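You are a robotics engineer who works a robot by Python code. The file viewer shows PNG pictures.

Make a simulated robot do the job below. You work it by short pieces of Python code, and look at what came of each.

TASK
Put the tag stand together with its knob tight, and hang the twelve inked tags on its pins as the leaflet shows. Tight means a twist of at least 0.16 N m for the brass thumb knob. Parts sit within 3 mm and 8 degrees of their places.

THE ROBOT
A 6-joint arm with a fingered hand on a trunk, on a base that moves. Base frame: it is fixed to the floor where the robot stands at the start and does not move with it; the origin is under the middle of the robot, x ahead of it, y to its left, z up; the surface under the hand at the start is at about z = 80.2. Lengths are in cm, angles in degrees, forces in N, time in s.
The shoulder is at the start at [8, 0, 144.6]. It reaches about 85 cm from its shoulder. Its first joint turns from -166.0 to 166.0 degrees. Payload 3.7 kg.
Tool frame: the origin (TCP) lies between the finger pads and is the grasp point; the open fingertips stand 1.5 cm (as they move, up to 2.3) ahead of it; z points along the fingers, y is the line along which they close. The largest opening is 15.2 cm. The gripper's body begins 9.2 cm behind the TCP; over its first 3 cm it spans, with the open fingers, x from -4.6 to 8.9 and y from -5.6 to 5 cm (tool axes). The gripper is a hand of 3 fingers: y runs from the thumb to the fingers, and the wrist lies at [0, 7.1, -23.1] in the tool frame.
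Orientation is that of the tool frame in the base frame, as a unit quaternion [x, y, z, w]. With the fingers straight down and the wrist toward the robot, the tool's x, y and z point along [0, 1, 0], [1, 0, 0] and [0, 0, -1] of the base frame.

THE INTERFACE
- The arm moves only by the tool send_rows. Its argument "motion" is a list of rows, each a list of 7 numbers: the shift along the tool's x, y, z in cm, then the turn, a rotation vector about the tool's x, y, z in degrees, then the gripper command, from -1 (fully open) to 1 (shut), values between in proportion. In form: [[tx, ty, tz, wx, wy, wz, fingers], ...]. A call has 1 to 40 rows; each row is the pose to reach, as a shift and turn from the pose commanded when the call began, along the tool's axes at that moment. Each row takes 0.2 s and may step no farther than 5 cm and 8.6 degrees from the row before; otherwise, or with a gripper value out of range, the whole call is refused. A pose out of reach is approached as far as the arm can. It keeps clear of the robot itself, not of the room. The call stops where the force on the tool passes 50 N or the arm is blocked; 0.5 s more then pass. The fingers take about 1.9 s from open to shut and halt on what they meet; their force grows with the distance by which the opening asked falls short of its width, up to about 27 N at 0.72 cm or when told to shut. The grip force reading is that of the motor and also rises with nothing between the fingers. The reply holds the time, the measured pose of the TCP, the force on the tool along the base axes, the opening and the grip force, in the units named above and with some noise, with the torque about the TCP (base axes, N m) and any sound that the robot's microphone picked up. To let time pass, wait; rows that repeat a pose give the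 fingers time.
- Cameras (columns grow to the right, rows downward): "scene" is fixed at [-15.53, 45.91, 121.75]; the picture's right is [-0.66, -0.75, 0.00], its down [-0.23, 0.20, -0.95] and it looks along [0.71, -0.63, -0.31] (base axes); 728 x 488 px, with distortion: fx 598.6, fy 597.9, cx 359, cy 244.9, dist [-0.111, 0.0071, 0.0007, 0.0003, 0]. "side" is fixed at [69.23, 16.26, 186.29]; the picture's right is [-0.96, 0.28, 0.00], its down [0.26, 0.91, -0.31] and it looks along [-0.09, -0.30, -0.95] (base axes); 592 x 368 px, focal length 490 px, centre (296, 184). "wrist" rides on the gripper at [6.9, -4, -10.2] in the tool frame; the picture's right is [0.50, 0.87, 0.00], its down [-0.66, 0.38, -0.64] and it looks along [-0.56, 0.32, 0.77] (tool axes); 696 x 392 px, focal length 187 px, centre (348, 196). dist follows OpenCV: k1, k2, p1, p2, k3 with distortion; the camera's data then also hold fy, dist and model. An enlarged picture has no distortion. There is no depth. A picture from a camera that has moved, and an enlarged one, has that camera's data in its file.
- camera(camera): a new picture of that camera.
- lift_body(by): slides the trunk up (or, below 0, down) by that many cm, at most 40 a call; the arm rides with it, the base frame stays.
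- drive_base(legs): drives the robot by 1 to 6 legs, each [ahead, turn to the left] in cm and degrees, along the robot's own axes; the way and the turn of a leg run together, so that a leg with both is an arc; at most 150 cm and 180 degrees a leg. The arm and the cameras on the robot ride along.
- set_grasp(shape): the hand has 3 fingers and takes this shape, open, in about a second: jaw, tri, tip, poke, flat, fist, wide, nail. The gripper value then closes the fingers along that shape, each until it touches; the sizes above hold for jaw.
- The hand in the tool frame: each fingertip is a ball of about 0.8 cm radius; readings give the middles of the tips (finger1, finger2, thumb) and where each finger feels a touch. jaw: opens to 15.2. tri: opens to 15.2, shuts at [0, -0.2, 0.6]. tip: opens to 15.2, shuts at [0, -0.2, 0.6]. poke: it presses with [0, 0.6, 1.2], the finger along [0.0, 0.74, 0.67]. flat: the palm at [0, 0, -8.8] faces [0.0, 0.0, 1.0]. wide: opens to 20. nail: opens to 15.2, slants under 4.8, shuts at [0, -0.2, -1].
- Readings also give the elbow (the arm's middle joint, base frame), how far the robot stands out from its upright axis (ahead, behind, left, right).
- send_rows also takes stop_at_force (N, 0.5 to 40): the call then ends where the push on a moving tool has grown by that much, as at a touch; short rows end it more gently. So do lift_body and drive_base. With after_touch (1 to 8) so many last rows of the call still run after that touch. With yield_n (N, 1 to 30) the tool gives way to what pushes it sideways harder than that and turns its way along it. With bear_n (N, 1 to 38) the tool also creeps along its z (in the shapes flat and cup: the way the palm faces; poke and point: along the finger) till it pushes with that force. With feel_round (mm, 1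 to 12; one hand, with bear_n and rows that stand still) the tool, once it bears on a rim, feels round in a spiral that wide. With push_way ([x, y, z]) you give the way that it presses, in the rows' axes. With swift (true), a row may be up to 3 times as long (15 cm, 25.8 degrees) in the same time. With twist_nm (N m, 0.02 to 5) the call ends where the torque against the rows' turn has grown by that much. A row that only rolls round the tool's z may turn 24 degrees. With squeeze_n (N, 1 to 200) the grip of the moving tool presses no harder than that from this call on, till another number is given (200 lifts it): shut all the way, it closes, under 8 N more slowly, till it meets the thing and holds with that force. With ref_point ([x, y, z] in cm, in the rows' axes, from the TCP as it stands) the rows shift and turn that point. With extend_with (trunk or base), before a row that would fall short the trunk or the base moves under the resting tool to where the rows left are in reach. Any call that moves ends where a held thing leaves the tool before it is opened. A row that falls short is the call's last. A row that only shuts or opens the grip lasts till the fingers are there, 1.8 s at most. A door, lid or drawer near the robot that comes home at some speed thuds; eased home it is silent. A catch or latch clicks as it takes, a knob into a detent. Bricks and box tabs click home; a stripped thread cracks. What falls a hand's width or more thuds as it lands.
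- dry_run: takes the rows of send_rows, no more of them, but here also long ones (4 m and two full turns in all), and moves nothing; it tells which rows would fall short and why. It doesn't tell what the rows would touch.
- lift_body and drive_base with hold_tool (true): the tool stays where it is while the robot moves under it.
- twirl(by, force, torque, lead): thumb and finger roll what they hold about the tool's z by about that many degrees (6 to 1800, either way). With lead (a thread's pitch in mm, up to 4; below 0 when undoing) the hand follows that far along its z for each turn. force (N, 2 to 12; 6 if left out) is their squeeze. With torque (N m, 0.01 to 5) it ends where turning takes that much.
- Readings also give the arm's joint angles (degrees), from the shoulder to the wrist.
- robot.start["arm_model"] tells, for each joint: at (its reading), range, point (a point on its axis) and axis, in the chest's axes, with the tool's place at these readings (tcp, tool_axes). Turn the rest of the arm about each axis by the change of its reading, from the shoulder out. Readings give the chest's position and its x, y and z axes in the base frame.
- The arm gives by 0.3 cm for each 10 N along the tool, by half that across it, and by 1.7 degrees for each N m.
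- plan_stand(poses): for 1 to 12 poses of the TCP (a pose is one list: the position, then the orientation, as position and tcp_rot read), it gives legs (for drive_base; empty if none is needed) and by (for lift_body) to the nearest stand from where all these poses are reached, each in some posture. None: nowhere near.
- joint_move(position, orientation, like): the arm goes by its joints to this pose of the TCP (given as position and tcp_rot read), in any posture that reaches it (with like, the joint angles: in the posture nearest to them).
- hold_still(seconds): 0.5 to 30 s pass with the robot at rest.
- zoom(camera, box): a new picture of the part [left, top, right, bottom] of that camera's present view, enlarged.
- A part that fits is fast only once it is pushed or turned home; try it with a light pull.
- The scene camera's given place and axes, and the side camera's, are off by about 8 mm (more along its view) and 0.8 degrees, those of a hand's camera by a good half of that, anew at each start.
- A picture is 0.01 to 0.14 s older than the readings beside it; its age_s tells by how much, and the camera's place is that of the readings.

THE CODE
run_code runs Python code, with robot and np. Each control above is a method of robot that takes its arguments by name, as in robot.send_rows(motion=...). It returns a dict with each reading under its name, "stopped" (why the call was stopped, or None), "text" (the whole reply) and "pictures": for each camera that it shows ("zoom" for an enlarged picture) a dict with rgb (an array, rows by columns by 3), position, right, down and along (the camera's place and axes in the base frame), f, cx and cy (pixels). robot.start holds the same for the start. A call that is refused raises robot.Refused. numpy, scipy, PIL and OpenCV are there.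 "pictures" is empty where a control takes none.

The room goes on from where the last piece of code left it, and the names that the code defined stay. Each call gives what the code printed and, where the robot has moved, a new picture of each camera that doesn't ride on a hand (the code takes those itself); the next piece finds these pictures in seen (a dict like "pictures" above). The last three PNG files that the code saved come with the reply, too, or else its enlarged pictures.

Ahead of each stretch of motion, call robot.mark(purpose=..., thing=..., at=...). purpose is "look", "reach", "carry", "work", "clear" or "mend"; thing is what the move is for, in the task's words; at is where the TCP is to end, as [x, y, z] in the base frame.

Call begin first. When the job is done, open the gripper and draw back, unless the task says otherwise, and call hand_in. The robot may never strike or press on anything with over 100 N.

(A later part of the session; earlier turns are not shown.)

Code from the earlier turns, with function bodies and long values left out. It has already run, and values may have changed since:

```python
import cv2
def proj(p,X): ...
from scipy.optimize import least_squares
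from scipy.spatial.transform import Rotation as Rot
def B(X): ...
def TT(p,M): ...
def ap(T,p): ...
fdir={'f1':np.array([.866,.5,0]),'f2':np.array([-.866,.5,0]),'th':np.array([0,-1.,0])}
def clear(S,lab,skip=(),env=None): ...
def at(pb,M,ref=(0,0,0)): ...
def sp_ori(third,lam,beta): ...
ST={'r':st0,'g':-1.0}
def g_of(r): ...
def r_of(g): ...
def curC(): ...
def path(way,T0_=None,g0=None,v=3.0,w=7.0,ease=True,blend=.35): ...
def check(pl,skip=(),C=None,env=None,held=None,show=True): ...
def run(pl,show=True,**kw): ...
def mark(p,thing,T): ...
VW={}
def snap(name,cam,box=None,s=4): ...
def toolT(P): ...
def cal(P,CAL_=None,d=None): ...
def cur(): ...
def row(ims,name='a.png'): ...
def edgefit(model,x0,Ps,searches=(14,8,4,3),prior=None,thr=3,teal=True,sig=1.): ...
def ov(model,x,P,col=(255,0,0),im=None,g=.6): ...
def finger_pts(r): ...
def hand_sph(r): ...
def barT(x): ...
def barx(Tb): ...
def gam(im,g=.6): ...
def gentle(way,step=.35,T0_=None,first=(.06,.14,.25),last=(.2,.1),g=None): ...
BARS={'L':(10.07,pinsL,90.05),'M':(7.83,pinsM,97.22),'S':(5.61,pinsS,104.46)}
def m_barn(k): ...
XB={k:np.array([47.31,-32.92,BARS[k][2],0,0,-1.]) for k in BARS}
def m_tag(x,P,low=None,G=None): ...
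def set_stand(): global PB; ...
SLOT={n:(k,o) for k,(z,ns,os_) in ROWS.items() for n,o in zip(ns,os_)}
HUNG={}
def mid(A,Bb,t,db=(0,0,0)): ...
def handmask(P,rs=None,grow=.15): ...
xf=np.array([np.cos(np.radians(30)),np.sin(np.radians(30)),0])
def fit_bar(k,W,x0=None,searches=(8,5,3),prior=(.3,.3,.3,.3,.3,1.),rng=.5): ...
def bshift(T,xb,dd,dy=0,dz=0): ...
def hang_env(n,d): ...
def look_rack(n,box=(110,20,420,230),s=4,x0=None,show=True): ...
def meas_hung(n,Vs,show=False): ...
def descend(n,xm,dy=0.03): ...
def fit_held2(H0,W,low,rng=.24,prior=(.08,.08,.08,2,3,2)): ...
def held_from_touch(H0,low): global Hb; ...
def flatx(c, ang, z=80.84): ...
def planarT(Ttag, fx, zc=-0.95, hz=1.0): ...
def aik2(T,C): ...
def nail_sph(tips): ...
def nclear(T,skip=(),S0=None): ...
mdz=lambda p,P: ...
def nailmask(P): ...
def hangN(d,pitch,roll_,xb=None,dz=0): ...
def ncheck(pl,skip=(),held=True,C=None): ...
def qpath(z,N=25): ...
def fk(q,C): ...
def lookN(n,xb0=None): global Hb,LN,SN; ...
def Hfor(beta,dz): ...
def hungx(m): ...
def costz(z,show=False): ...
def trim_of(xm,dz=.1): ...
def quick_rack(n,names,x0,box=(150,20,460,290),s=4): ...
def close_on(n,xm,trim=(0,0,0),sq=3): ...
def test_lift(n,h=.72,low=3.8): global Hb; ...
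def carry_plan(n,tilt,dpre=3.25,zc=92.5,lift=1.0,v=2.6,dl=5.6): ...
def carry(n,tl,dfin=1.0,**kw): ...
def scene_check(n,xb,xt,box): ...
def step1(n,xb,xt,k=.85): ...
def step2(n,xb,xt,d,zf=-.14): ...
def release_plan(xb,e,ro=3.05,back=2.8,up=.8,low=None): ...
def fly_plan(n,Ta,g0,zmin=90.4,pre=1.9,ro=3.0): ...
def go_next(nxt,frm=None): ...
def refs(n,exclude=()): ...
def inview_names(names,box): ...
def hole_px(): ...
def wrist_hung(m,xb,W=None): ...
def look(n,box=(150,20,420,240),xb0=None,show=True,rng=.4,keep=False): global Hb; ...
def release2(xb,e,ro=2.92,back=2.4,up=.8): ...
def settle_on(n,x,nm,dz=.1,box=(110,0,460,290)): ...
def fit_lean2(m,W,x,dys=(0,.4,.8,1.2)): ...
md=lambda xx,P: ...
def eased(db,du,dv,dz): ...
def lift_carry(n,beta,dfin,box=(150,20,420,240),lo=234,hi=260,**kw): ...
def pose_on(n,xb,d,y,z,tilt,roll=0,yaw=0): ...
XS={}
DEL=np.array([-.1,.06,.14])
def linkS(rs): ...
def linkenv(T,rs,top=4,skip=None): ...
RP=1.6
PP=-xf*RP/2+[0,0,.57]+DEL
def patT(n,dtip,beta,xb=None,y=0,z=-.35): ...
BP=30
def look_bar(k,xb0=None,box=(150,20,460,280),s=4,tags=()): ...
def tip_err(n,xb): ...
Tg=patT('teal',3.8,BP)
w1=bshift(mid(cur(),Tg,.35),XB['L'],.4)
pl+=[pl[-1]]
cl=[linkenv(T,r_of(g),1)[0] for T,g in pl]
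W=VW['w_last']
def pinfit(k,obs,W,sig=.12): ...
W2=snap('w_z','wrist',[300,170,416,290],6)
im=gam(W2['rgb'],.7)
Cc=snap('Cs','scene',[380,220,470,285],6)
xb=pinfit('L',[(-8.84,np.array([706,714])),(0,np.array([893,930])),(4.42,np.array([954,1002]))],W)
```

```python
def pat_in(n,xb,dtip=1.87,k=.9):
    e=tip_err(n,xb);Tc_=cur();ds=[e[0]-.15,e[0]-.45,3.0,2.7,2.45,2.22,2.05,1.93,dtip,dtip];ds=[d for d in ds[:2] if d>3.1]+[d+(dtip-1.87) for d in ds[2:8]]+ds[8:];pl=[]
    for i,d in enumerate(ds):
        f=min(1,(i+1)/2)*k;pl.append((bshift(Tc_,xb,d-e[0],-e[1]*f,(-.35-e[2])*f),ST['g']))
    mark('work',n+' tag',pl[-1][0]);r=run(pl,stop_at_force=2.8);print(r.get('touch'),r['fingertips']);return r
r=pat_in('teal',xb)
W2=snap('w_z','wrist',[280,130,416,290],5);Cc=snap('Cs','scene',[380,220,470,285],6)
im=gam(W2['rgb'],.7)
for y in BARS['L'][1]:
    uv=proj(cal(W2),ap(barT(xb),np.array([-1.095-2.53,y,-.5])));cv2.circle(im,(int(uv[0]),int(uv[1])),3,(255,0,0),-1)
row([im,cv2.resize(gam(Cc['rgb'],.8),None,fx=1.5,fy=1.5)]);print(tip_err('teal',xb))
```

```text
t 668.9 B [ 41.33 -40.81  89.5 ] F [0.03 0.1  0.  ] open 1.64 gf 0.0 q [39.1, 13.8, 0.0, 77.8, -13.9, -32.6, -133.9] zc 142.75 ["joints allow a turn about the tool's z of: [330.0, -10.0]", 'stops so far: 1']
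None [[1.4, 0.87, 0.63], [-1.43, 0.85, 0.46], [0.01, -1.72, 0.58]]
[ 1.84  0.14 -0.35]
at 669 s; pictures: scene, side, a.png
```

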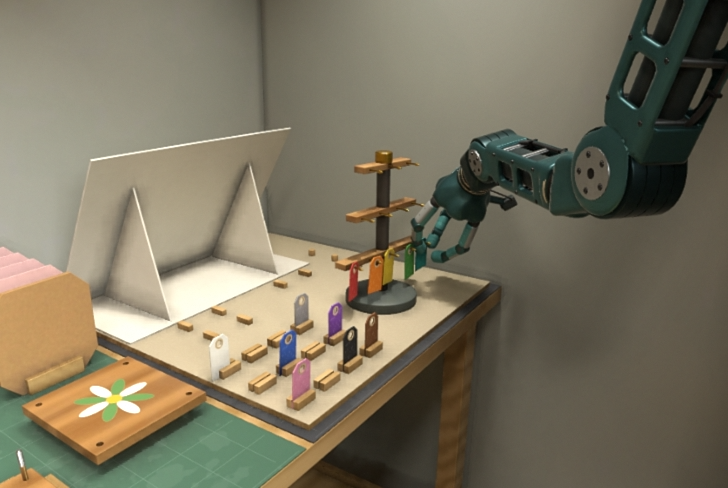

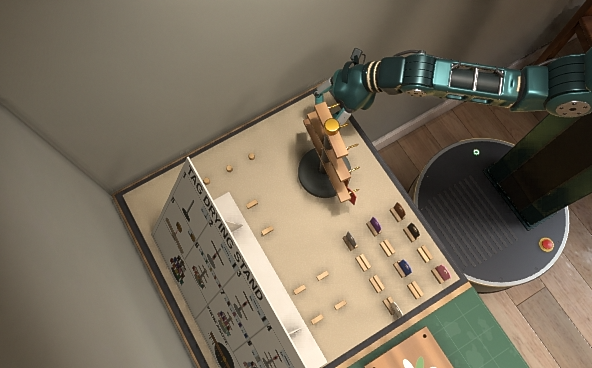

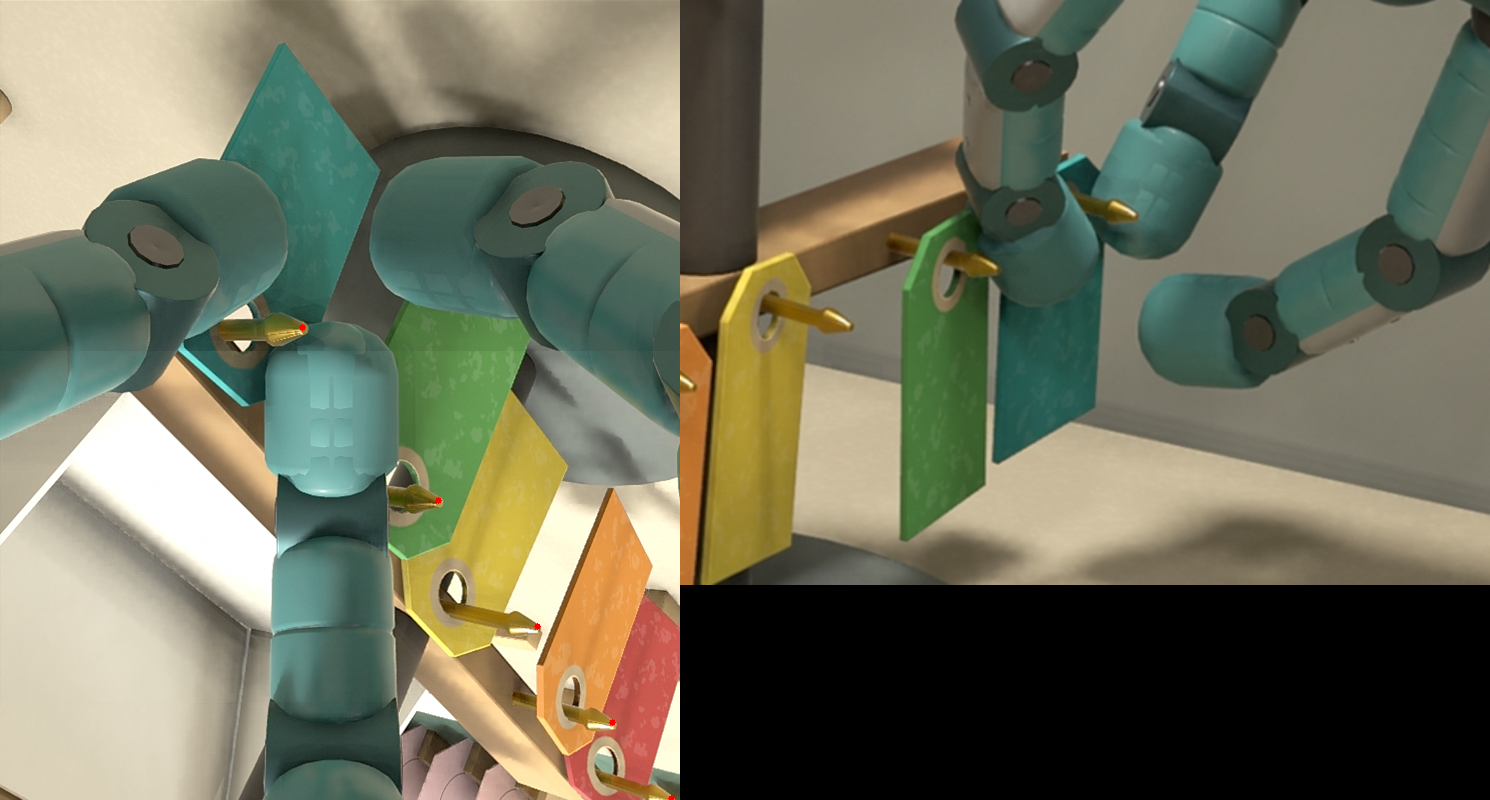

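```python
import inspect
names=['patT','tip_err','pat_in','bshift','along_pin','pose_on','mid','tilt_for','capclear','capenv','linkenv','fly_ok','fly_plan','carry_plan','fit_bar','pinfit','wrist_hung','meas_hung','hole_px','handmask','look_bar','go_next','look_rack','quick_rack','descend','settle_on','close_on','lift_carry','scene_check','step1','step2','look','release_plan','release2','hang_env','trim_of','run','path','gentle','check','snap','mark','cur','curC']
Cc=snap('Cs','scene',[400,230,560,350],5);row([Cc['rgb']],'a.png')
W=snap('w_last','wrist',[150,20,460,280],3);row([W['rgb']],'b.png')
```

```text
at 669 s; pictures: a.png, b.png
```

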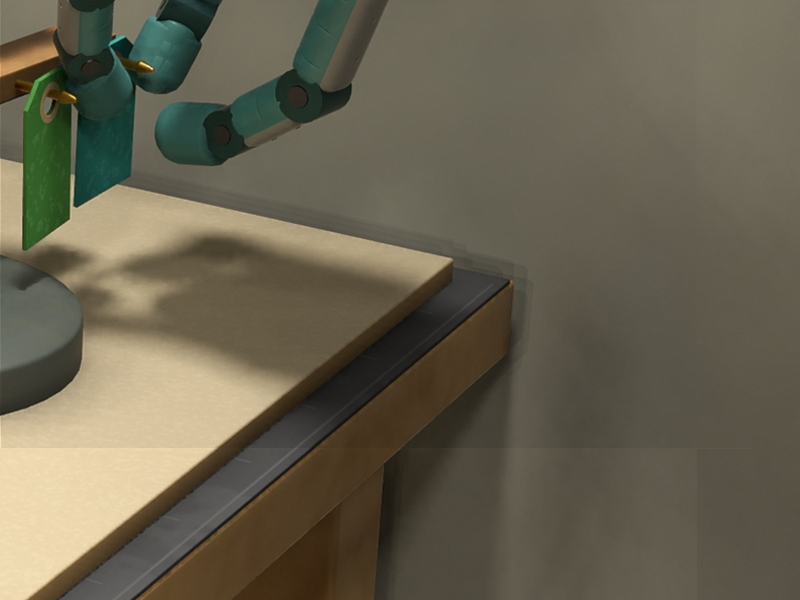

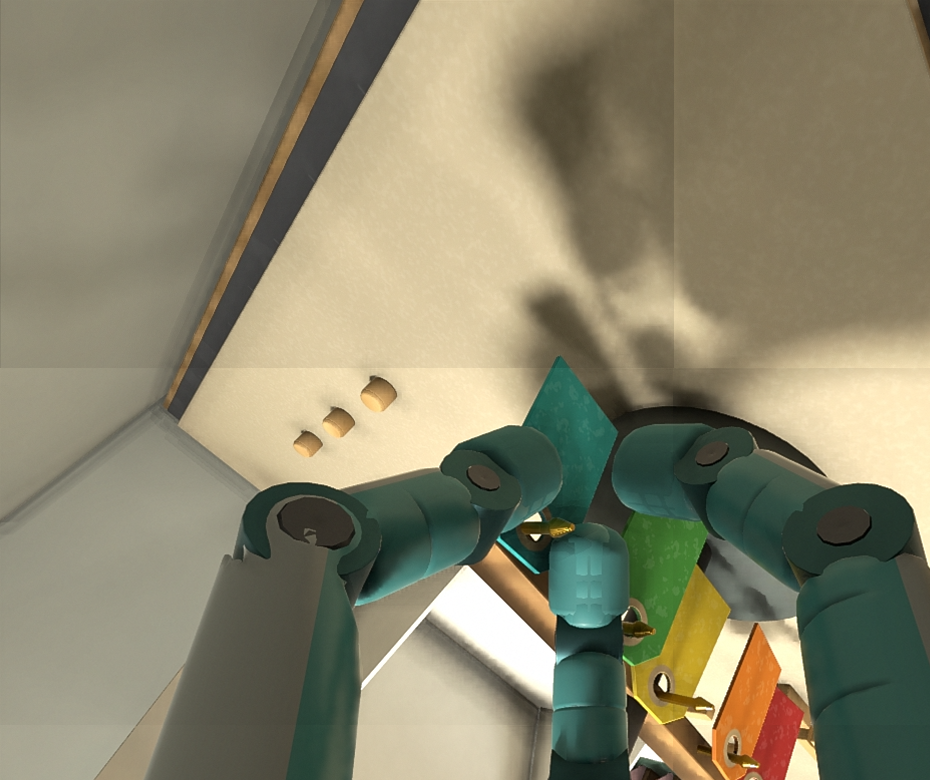

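```python
Tc_=cur();print(tip_err('teal',xb))
Tg=patT('green',3.75,BP,xb)
way=[(bshift(Tc_,xb,.5),None),(bshift(Tc_,xb,2.0,.1,0),None),(Tg,None)]
pl=gentle([way[0][0]],step=.4,first=(.15,),last=())
pl+=path(way[1:],T0_=pl[-1][0],v=1.6);pl+=[pl[-1]]
o,bad=check(pl,skip=tuple(HUNG))
for T,g in pl: print(ap(np.linalg.inv(barT(xb)),ap(T,PP)).round(2),linkenv(T,[RP]*3,2))
```

```text
[ 1.84  0.14 -0.35]
rows 9 unreach [] clear [(0.05, 'pL1', 'f2', 5), (0.06, 'pL0', 'th', 4), (0.72, 'pL1', 'th', 7), (0.76, 'barL', 'f2', 0), (1.24, 'pL2', 'f2', 7)]
  qmin [  35.    7.   78.  -19.  -37. -136.] qmax [  40.   14.   87.  -12.  -33. -128.] maxstep [2. 2. 2. 2. 1. 3.]
[-3.07 -8.7  -0.85] [(0.06, 'pL0', 'tht'), (0.65, 'pL1', 'f2m')]
[-3.44 -8.7  -0.85] [(0.06, 'pL0', 'tht'), (0.65, 'pL1', 'f2m')]
[-4.06 -8.65 -0.85] [(0.09, 'pL0', 'tht'), (0.67, 'pL1', 'f2m')]
[-4.91 -8.21 -0.85] [(0.46, 'pL0', 'tht'), (0.84, 'pL1', 'f2m')]
[-4.9  -6.98 -0.85] [(0.39, 'pL0', 'tht'), (0.42, 'pL1', 'f2t')]
[-4.87 -5.73 -0.85] [(0.36, 'pL1', 'f2t'), (0.67, 'pL0', 'tht')]
[-4.85 -4.86 -0.85] [(0.65, 'pL1', 'f2t'), (1.05, 'pL0', 'thm')]
[-4.84 -4.42 -0.85] [(0.72, 'pL1', 'tht'), (1.1, 'pL2', 'f2m')]
[-4.84 -4.42 -0.85] [(0.72, 'pL1', 'tht'), (1.1, 'pL2', 'f2m')]
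at 669 s; pictures: none, as the robot has not moved
```

```python
def pat_move(frm,to,xb,dst=3.8):
    Tc_=cur();e=tip_err(frm,xb);Tg=patT(to,dst,BP,xb);y=-e[1]*.6
    pl=gentle([bshift(Tc_,xb,.55,y)],step=.4,first=(.15,),last=())
    pl+=path([(bshift(Tc_,xb,dst+.05-e[0],y,0),None),(Tg,None)],T0_=pl[-1][0],v=1.6);pl+=[pl[-1]]
    mark('reach',to+' tag',Tg);return run(pl)
pat_move('teal','green',xb)
def pins_ov(k,xb,W,ys=None):
    im=gam(W['rgb'],.8).copy();Pc=cal(W)
    for y in ([o for kk,o in SLOT.values() if kk==k] if ys is None else ys):
        for d,c in((2.53,(255,0,255)),(0,(0,255,255))):
            uv=proj(Pc,ap(barT(xb),np.array([-1.095-d,y,-.5])));cv2.circle(im,(int(round(uv[0])),int(round(uv[1]))),3,c,1)
    return im
W=snap('w_last','wrist',[230,120,430,290],5);row([pins_ov('L',xb,W)],'a.png');print(tip_err('green',xb))
Cc=snap('Cs','scene',[330,215,450,305],6);row([Cc['rgb']],'b.png')
```

```text
t 671.2 B [ 40.1  -36.35  89.47] F [-0.69  0.5   0.3 ] open 1.64 gf 0.0 q [34.7, 7.1, 0.0, 86.9, -19.4, -36.2, -127.5] zc 142.75 ["joints allow a turn about the tool's z of: [330.0, -20.0]", 'stops so far: 1']
[ 3.81 -0.17 -0.44]
at 671 s; pictures: scene, side, a.png, b.png
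```

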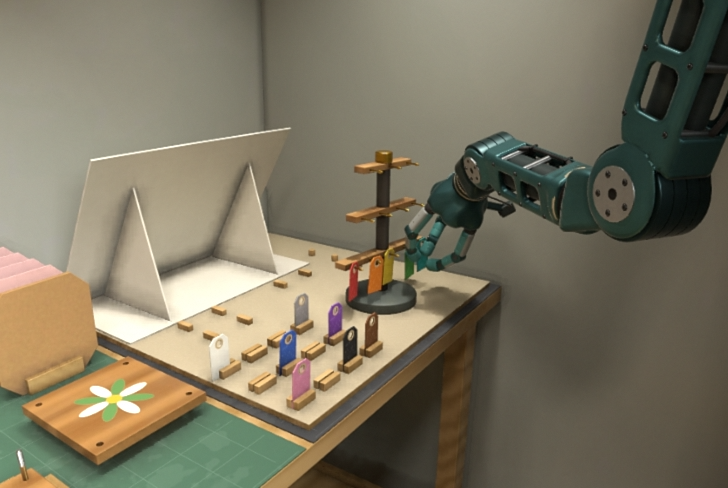

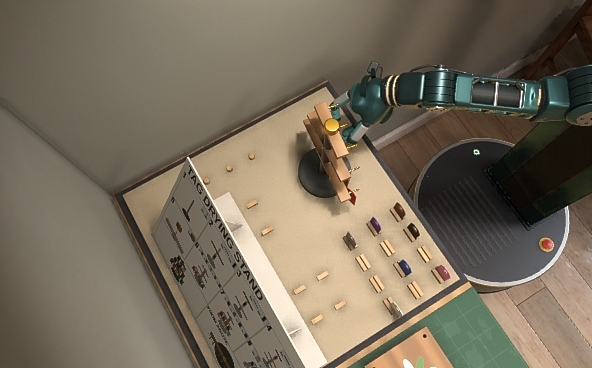

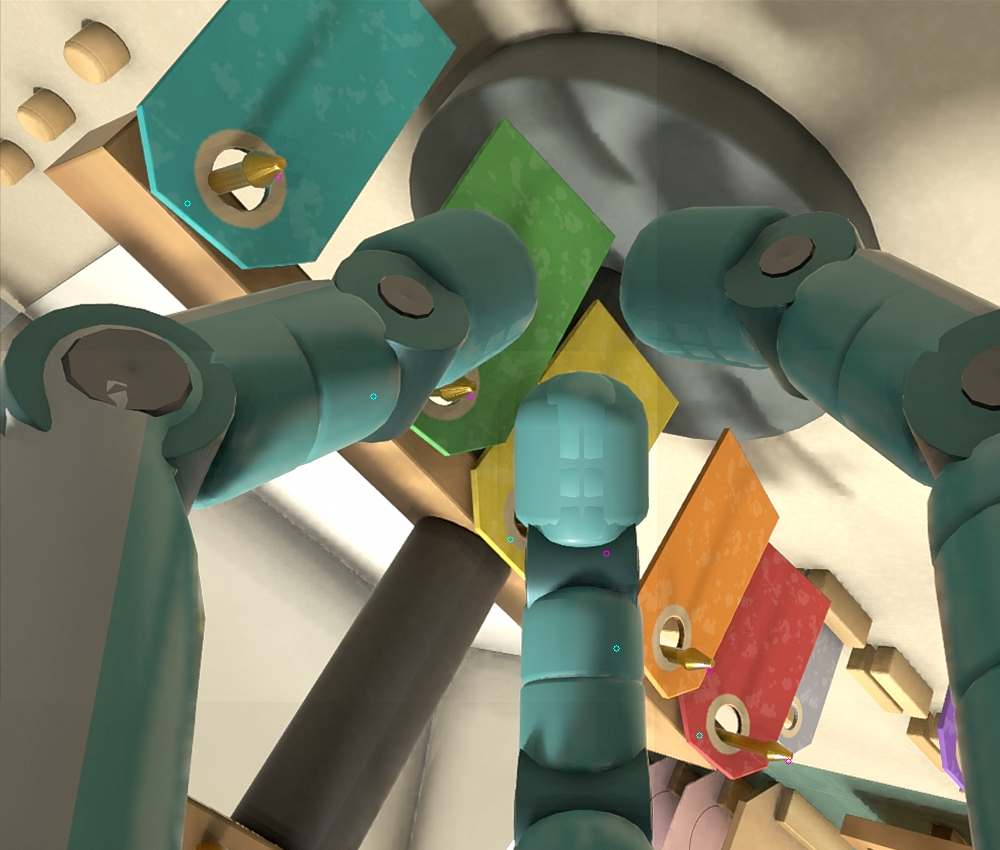

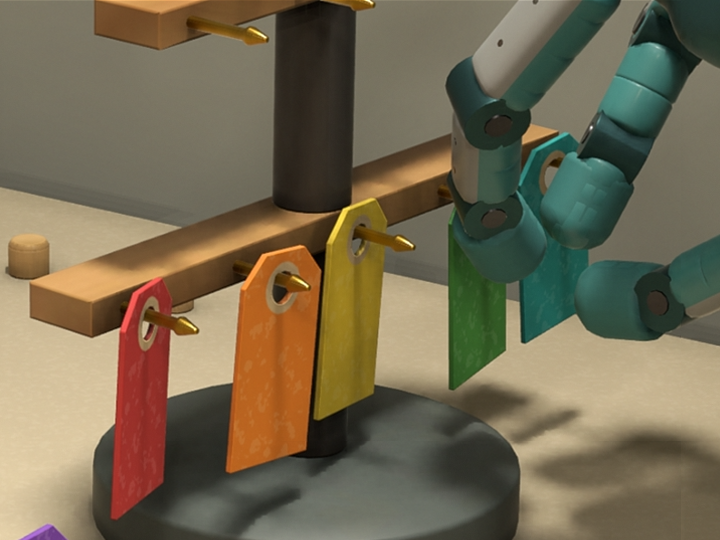

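```python
W=VW['w_last'];handmask(W,grow=0)
xb=pinfit('L',[(-8.84,np.array([285,163])),(-4.42,np.array([475,389])),(4.42,np.array([712,665])),(8.84,np.array([792,757]))],W,sig=.2)
print(xb-XB['L'],tip_err('green',xb))
for m in('teal','orange','red'):wrist_hung(m,xb)
row([pins_ov('L',xb,W)],'a.png')
```

```text
[-0.07  0.03  0.06 -0.45] [-0.8  0.8  0.7 -0.8  0.8  0.1 -0.5 -0.3 -0.3  0.1  0.3 -1.1]
[-0.07  0.03  0.06  0.    0.   -0.45] [ 3.62 -0.06 -0.36]
teal d,y,z,roll,tilt,yaw [ 0.72  0.19 -0.33 -6.17  0.07 -0.03] (78, 81, 0.39)
orange d,y,z,roll,tilt,yaw [ 1.39 -0.27 -0.29  5.85  0.05  1.35] (94, 98, 0.44)
red d,y,z,roll,tilt,yaw [-0.01  1.3  -0.63 -2.5   5.88 11.02] (71, 81, 0.62)
at 671 s; pictures: a.png
```

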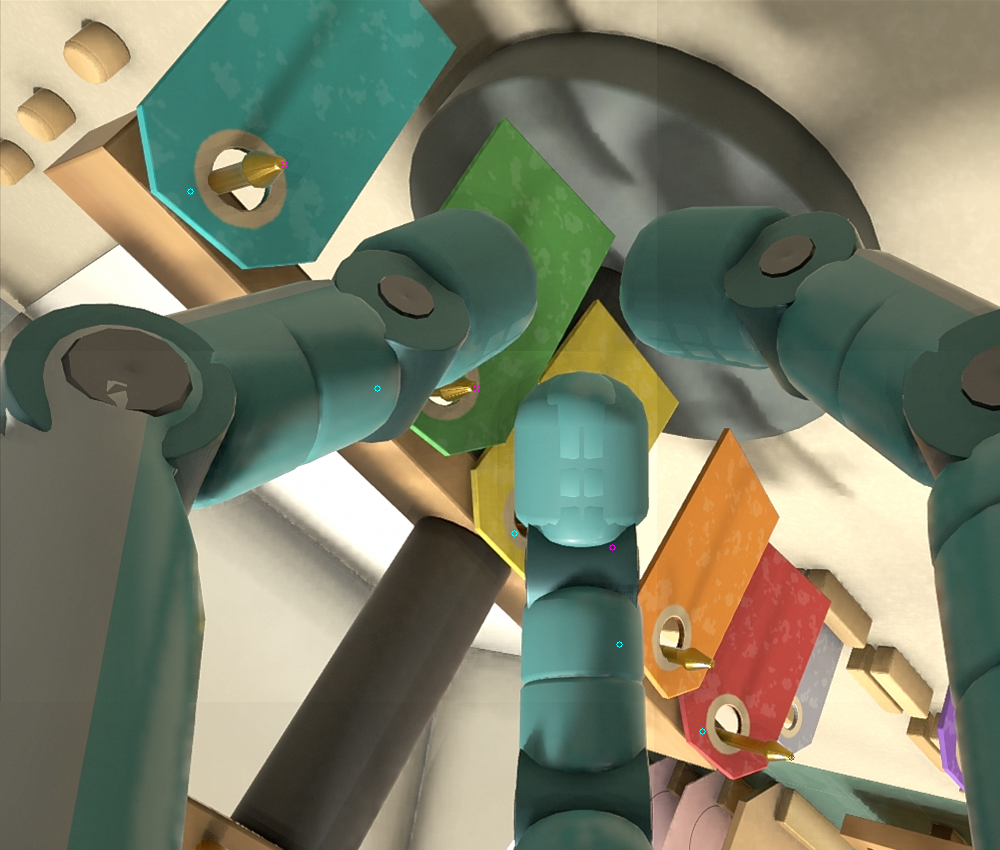

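```python
r=pat_in('green',xb,1.9)
print(tip_err('green',xb))
W=snap('w_last','wrist',[230,120,430,290],5);row([pins_ov('L',xb,W)],'a.png')
Cc=snap('Cs','scene',[330,215,450,305],6);row([Cc['rgb']],'b.png')
```

```text
t 673.4 B [ 41.71 -36.55  89.45] F [ 1.18 -0.22 -0.9 ] open 1.64 gf 0.1 q [33.3, 9.6, 0.0, 83.5, -21.5, -35.9, -125.0] zc 142.75 ["joints allow a turn about the tool's z of: [320.0, -20.0]", 'stops so far: 1']
None [[1.4, 0.87, 0.63], [-1.43, 0.85, 0.46], [0.01, -1.72, 0.58]]
[ 1.9   0.15 -0.37]
at 673 s; pictures: scene, side, a.png, b.png
```

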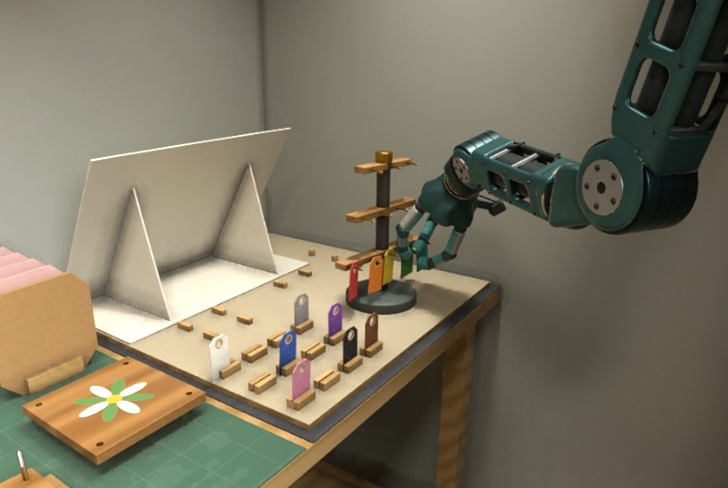

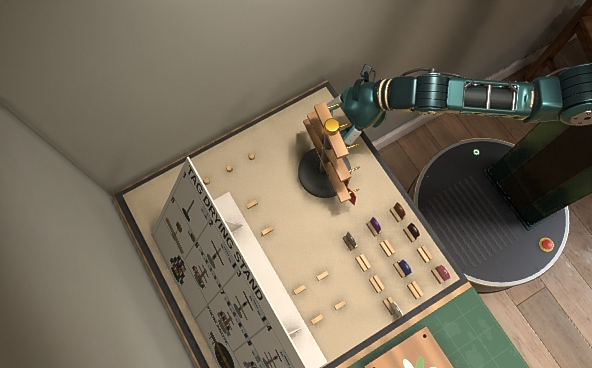

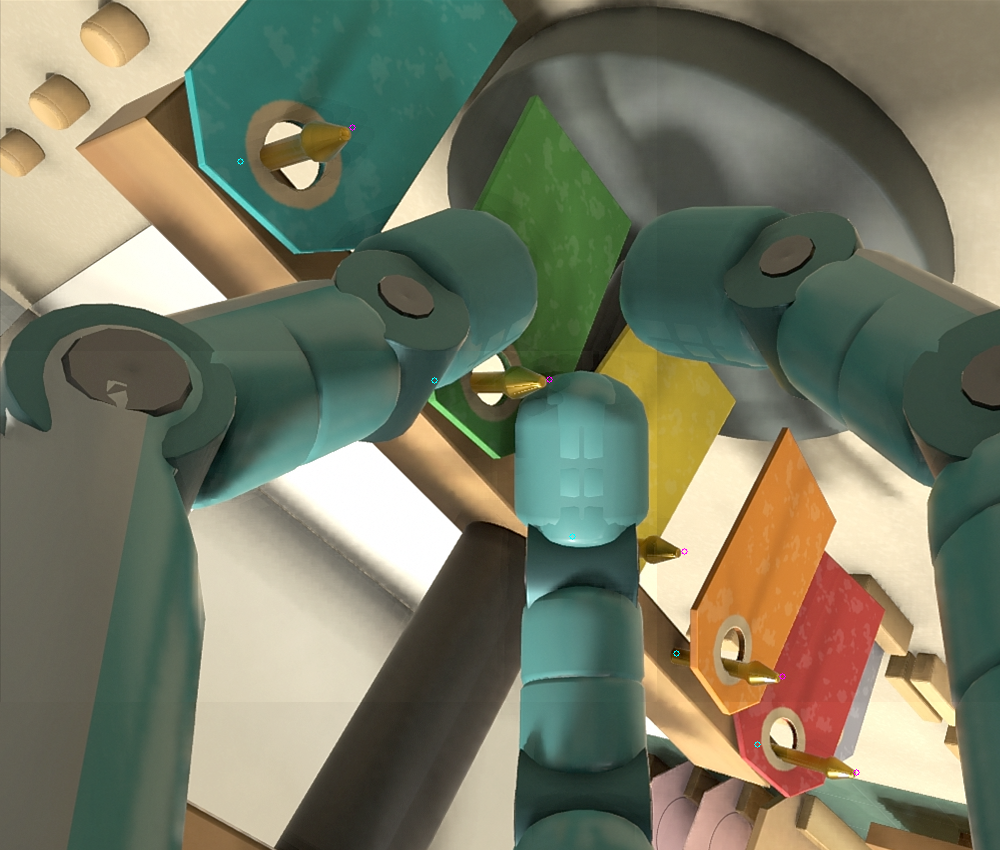

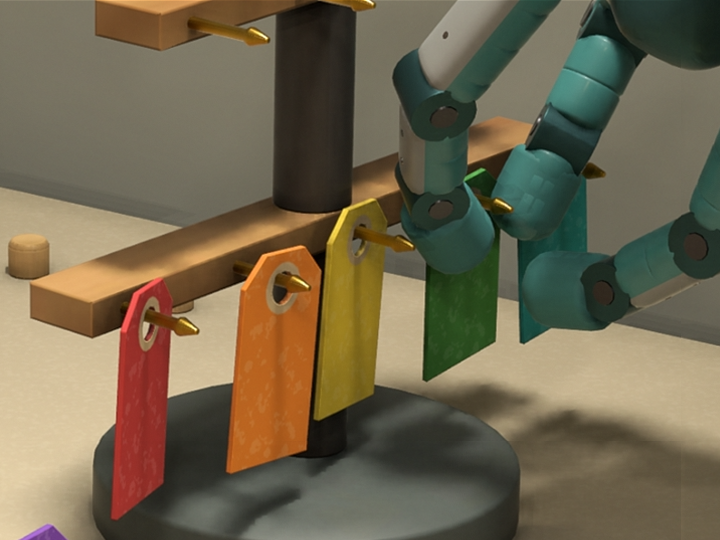

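```python
HUNG['green']=1.0;hang_env('green',1.0);hang_env('teal',.85)
pat_move('green','yellow',xb)
W=snap('w_last','wrist',[230,120,430,290],5);row([pins_ov('L',xb,W)],'a.png');print(tip_err('yellow',xb))
Cc=snap('Cs','scene',[330,215,450,305],6);row([Cc['rgb']],'b.png')
```

```text
t 675.7 B [ 40.47 -31.97  89.34] F [-0.58  0.16  0.1 ] open 1.64 gf 0.0 q [28.1, 4.0, 0.0, 90.7, -26.9, -39.8, -118.4] zc 142.75 ["joints allow a turn about the tool's z of: [320.0, -20.0]", 'stops so far: 1']
[ 3.81 -0.01 -0.61]
at 676 s; pictures: scene, side, a.png, b.png
```

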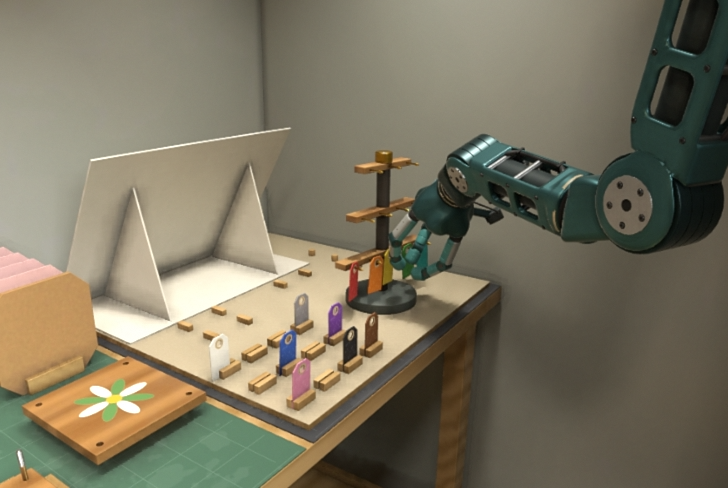

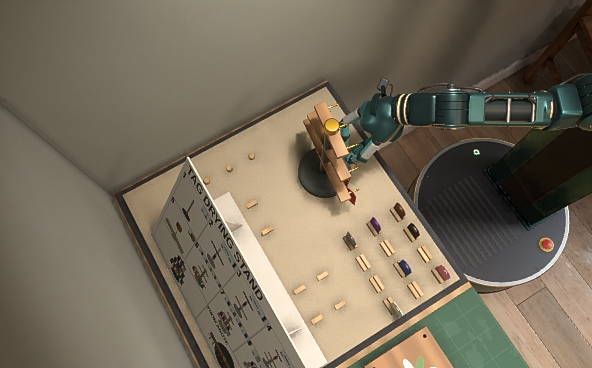

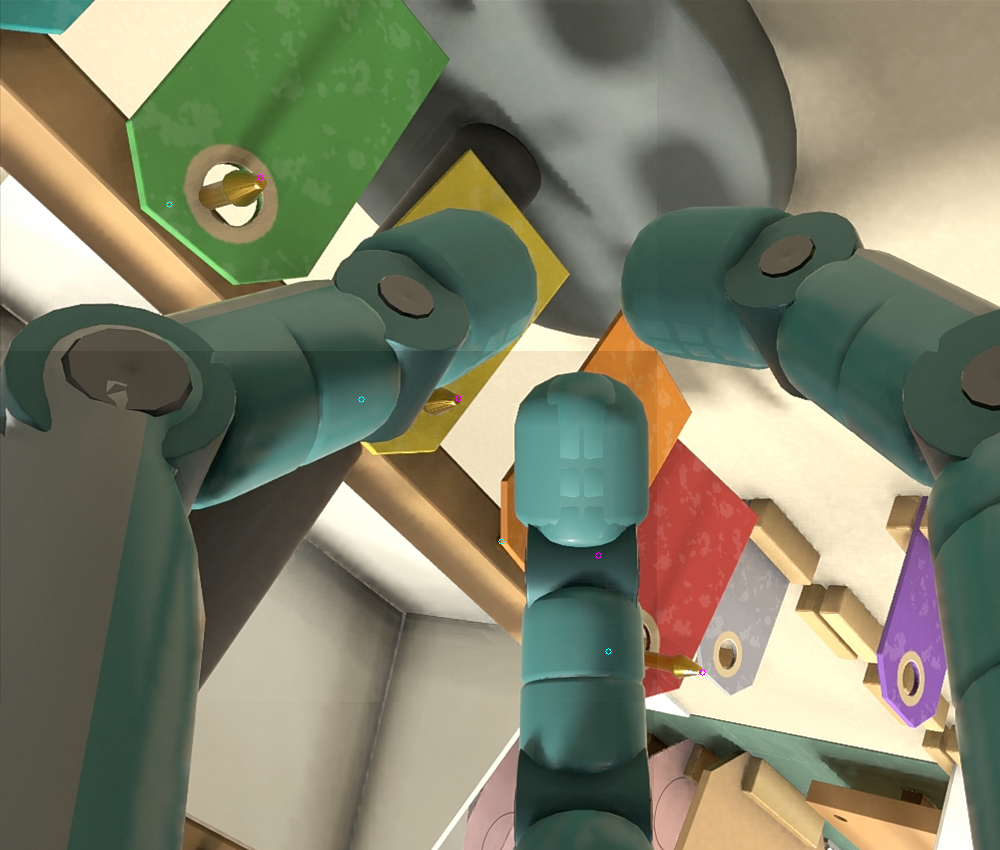

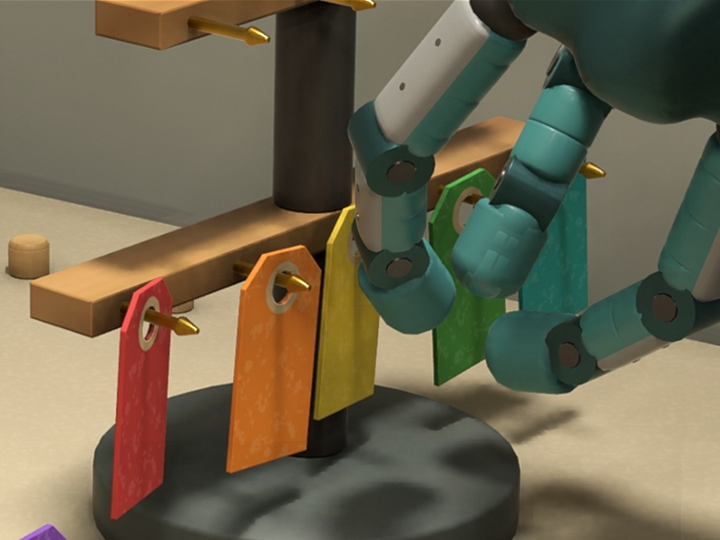

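```python
W=VW['w_last'];handmask(W,grow=0)
xb=pinfit('L',[(-4.42,np.array([264,185])),(0,np.array([459,401])),(8.84,np.array([704,670]))],W,sig=.2)
print(xb-XB['L'],tip_err('yellow',xb))
for m in('green',):wrist_hung(m,xb)
print(linkenv(patT('yellow',1.9,BP,xb),[RP]*3))
```

```text
[ 0.13  0.2  -0.03  0.19] [ 0.  -0.2  0.2 -0.3 -0.4  0.6  0.7  1.  -0.2  0.5]
[ 0.13  0.2  -0.03  0.    0.    0.19] [ 3.98 -0.15 -0.52]
green d,y,z,roll,tilt,yaw [ 1.13  0.12 -0.26 -5.84  0.34 -0.51] (80, 82, 0.4)
[(0.18, 'pL2', 'tht'), (0.61, 'pL3', 'f2m'), (0.8, 'pM1', 'thp'), (0.93, 'pL1', 'thm')]
at 676 s; pictures: none, as the robot has not moved
```

```python
r=pat_in('yellow',xb,1.9)
print(tip_err('yellow',xb))
W=snap('w_last','wrist',[230,120,430,290],5);row([pins_ov('L',xb,W)],'a.png')
Cc=snap('Cs','scene',[330,215,450,305],6);row([Cc['rgb']],'b.png')
```

```text
t 677.9 B [ 42.5  -32.12  89.53] F [-0.39  0.1   0.4 ] open 1.64 gf 0.1 q [26.5, 7.1, 0.0, 87.4, -28.7, -40.4, -116.2] zc 142.75 ["joints allow a turn about the tool's z of: [320.0, -20.0]", 'stops so far: 1']
None [[1.4, 0.87, 0.63], [-1.43, 0.85, 0.46], [0.01, -1.72, 0.58]]
[ 1.92  0.07 -0.26]
at 678 s; pictures: scene, side, a.png, b.png
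```

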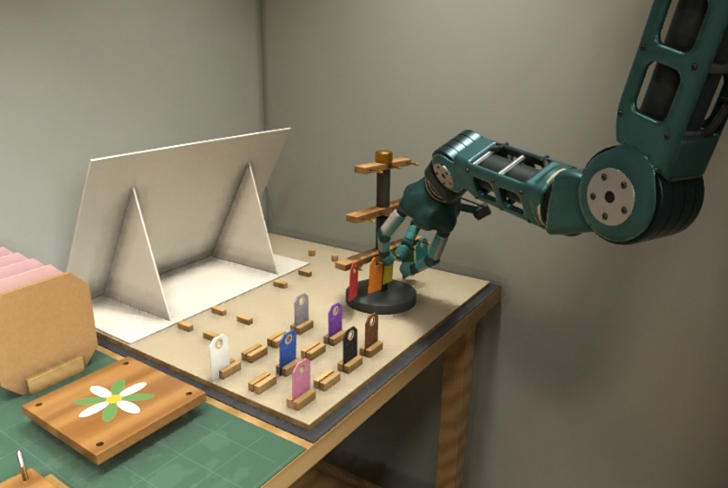

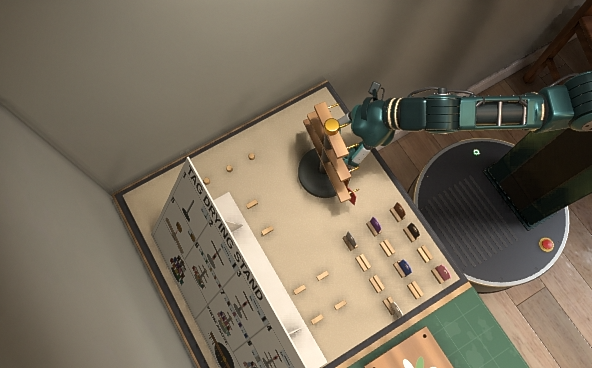

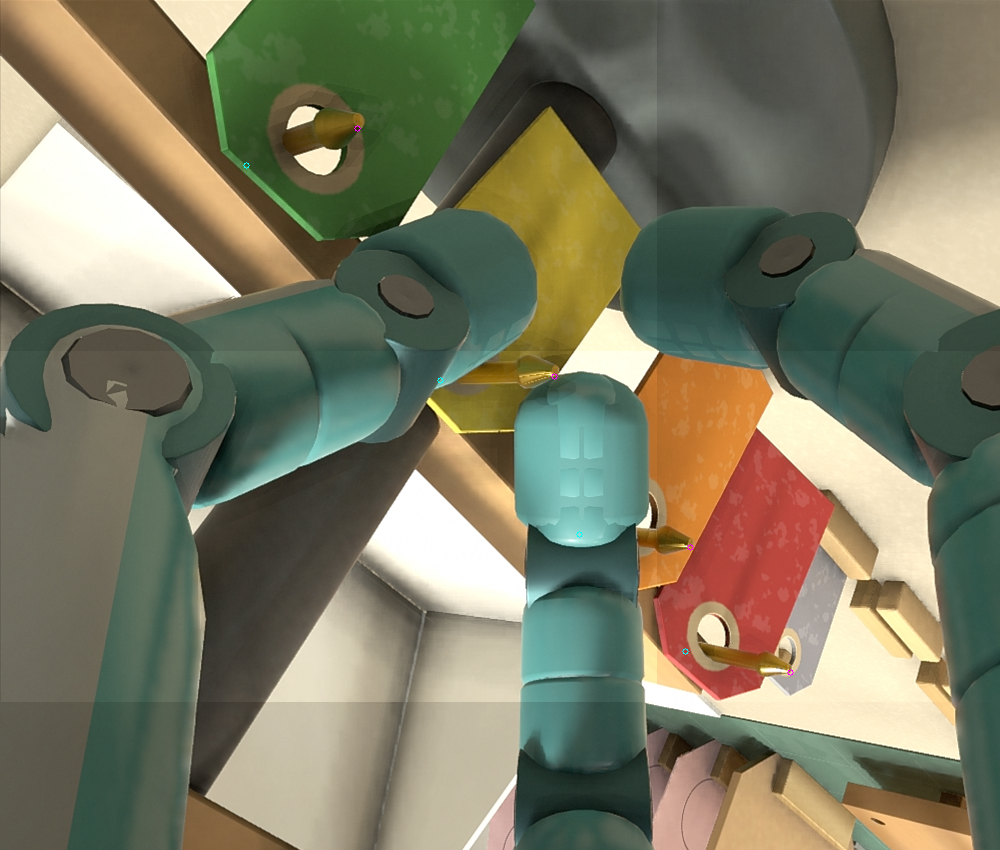

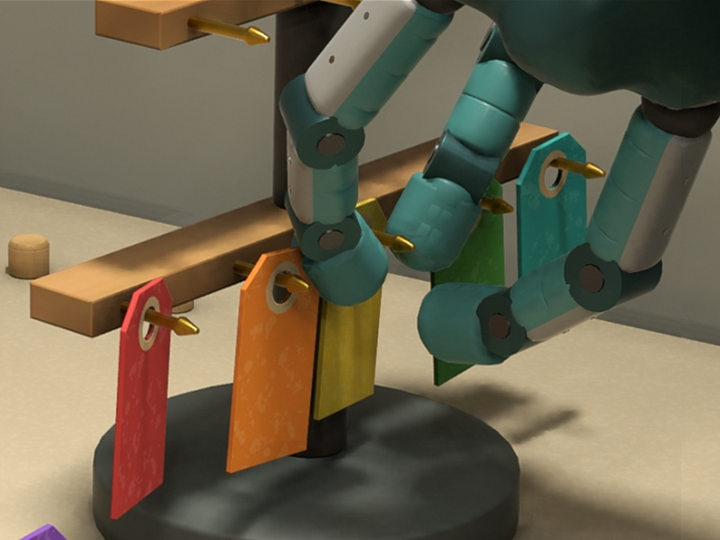

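```python
W=VW['w_last'];handmask(W,grow=0)
xb=pinfit('L',[(-4.42,np.array([359,121])),(0,np.array([556,375])),(4.42,np.array([691,546])),(8.84,np.array([792,671]))],W,sig=.2)
print(xb-XB['L'],tip_err('yellow',xb))
for m in('green','yellow','orange','red'):wrist_hung(m,xb)
Cc=VW['Cs'];im=None
for m in('yellow','orange','red'):
    p,md=meas_hung(m,[Cc]);im=ov(md,p,Cc,im=im,g=.8) if im is not None else ov(md,p,Cc,g=.8)
row([im],'a.png')
```

```text
[ 0.01  0.12 -0.02 -0.12] [-0.4  0.6  0.3 -1.3  0.9  0.1 -0.9  0.7  0.   0.6 -0.1 -0.3]
[ 0.01  0.12 -0.02  0.    0.   -0.12] [ 1.81  0.15 -0.28]
green d,y,z,roll,tilt,yaw [ 1.03  0.2  -0.35 -5.71 -0.12 -0.22] (71, 75, 0.44)
yellow d,y,z,roll,tilt,yaw [ 0.74  0.01 -0.27 -2.12  1.14 -2.28] (29, 32, 0.54)
orange d,y,z,roll,tilt,yaw [ 1.04 -0.17 -0.28  2.44  2.31 12.22] (40, 43, 0.33)
red d,y,z,roll,tilt,yaw [-0.16  1.13 -0.8  -0.68  5.68 14.93] (84, 98, 0.55)
yellow d,y,z,roll,tilt,yaw [ 0.55  0.   -0.3   1.11 -2.66  4.55] (47, 52, 0.42)
orange d,y,z,roll,tilt,yaw [ 1.49 -0.   -0.22  4.83 -0.42  1.27] (106, 108, 0.38)
red d,y,z,roll,tilt,yaw [ 1.39  0.   -0.29  1.94 -1.72 -0.94] (44, 48, 0.49)
at 678 s; pictures: a.png
```

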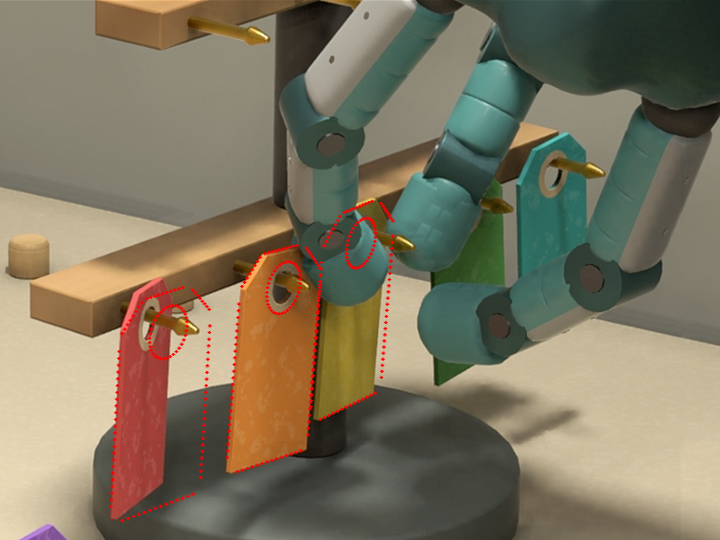

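```python
def meas2(n,Vs,xbs,yaws=(-24,-12,0,12,24),ds=(.5,.8,1.1,1.4,1.7)):
    k,o=SLOT[n]
    for P,x_ in zip(Vs,xbs):P['xb']=x_
    def pose(p,xb_):return barx(barT(xb_)@TT(np.array([-1.095-p[0],o+p[1],-.5+p[2]]),(Rot.from_euler('z',p[5],degrees=True)*Rot.from_euler('y',p[4],degrees=True)*Rot.from_euler('x',p[3],degrees=True)).as_matrix()))
    for P in Vs:P['tc']=ap(np.linalg.inv(barT(pose(np.array([1,0,-.28,0,0,0.]),P['xb']))),cal(P)['position'])
    md=lambda p,P:m_tag(pose(p,P['xb']),P);res_=[]
    for d0 in ds:
        for yw in yaws:
            res_.append(edgefit(md,np.array([d0,0,-.28,0,0,yw]),Vs,searches=(7,4,3),prior=[.3,.1,.04,4,1.5,8],teal=False))
    res_.sort(key=lambda a:-a[1][0]);print(n,'d,y,z,roll,tilt,yaw',*res_[0]);return res_[0][0],md
Cc=VW['Cs'];xs_,_=edgefit(m_barn('L'),XB['L'],[Cc],searches=(10,6,3,3),prior=[.15,.15,.15,.1,.1,.5]);print(xs_-XB['L'])
im=gam(Cc['rgb'],.8);im2=gam(W['rgb'],.8)
for m in('yellow','red'):
    p,md=meas2(m,[Cc],[xs_]);im=ov(md,p,Cc,im=im)
    p,md=meas2(m,[W],[xb]);im2=ov(md,p,W,im=im2)
row([im],'a.png');row([im2],'b.png')
```

```text
[-0.02 -0.02 -0.06  0.11 -0.01  0.03]
yellow d,y,z,roll,tilt,yaw [ 0.55  0.01 -0.3   2.94 -2.58 10.44] (65, 68, 0.54)
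yellow d,y,z,roll,tilt,yaw [ 0.45 -0.24 -0.29  4.95 -1.09  9.67] (59, 64, 0.43)
red d,y,z,roll,tilt,yaw [ 0.65 -0.08 -0.28  3.57 -1.09 20.38] (106, 110, 0.39)
red d,y,z,roll,tilt,yaw [ 0.62 -0.22 -0.33  3.89 -1.26 20.5 ] (89, 96, 0.47)
at 678 s; pictures: a.png, b.png
```

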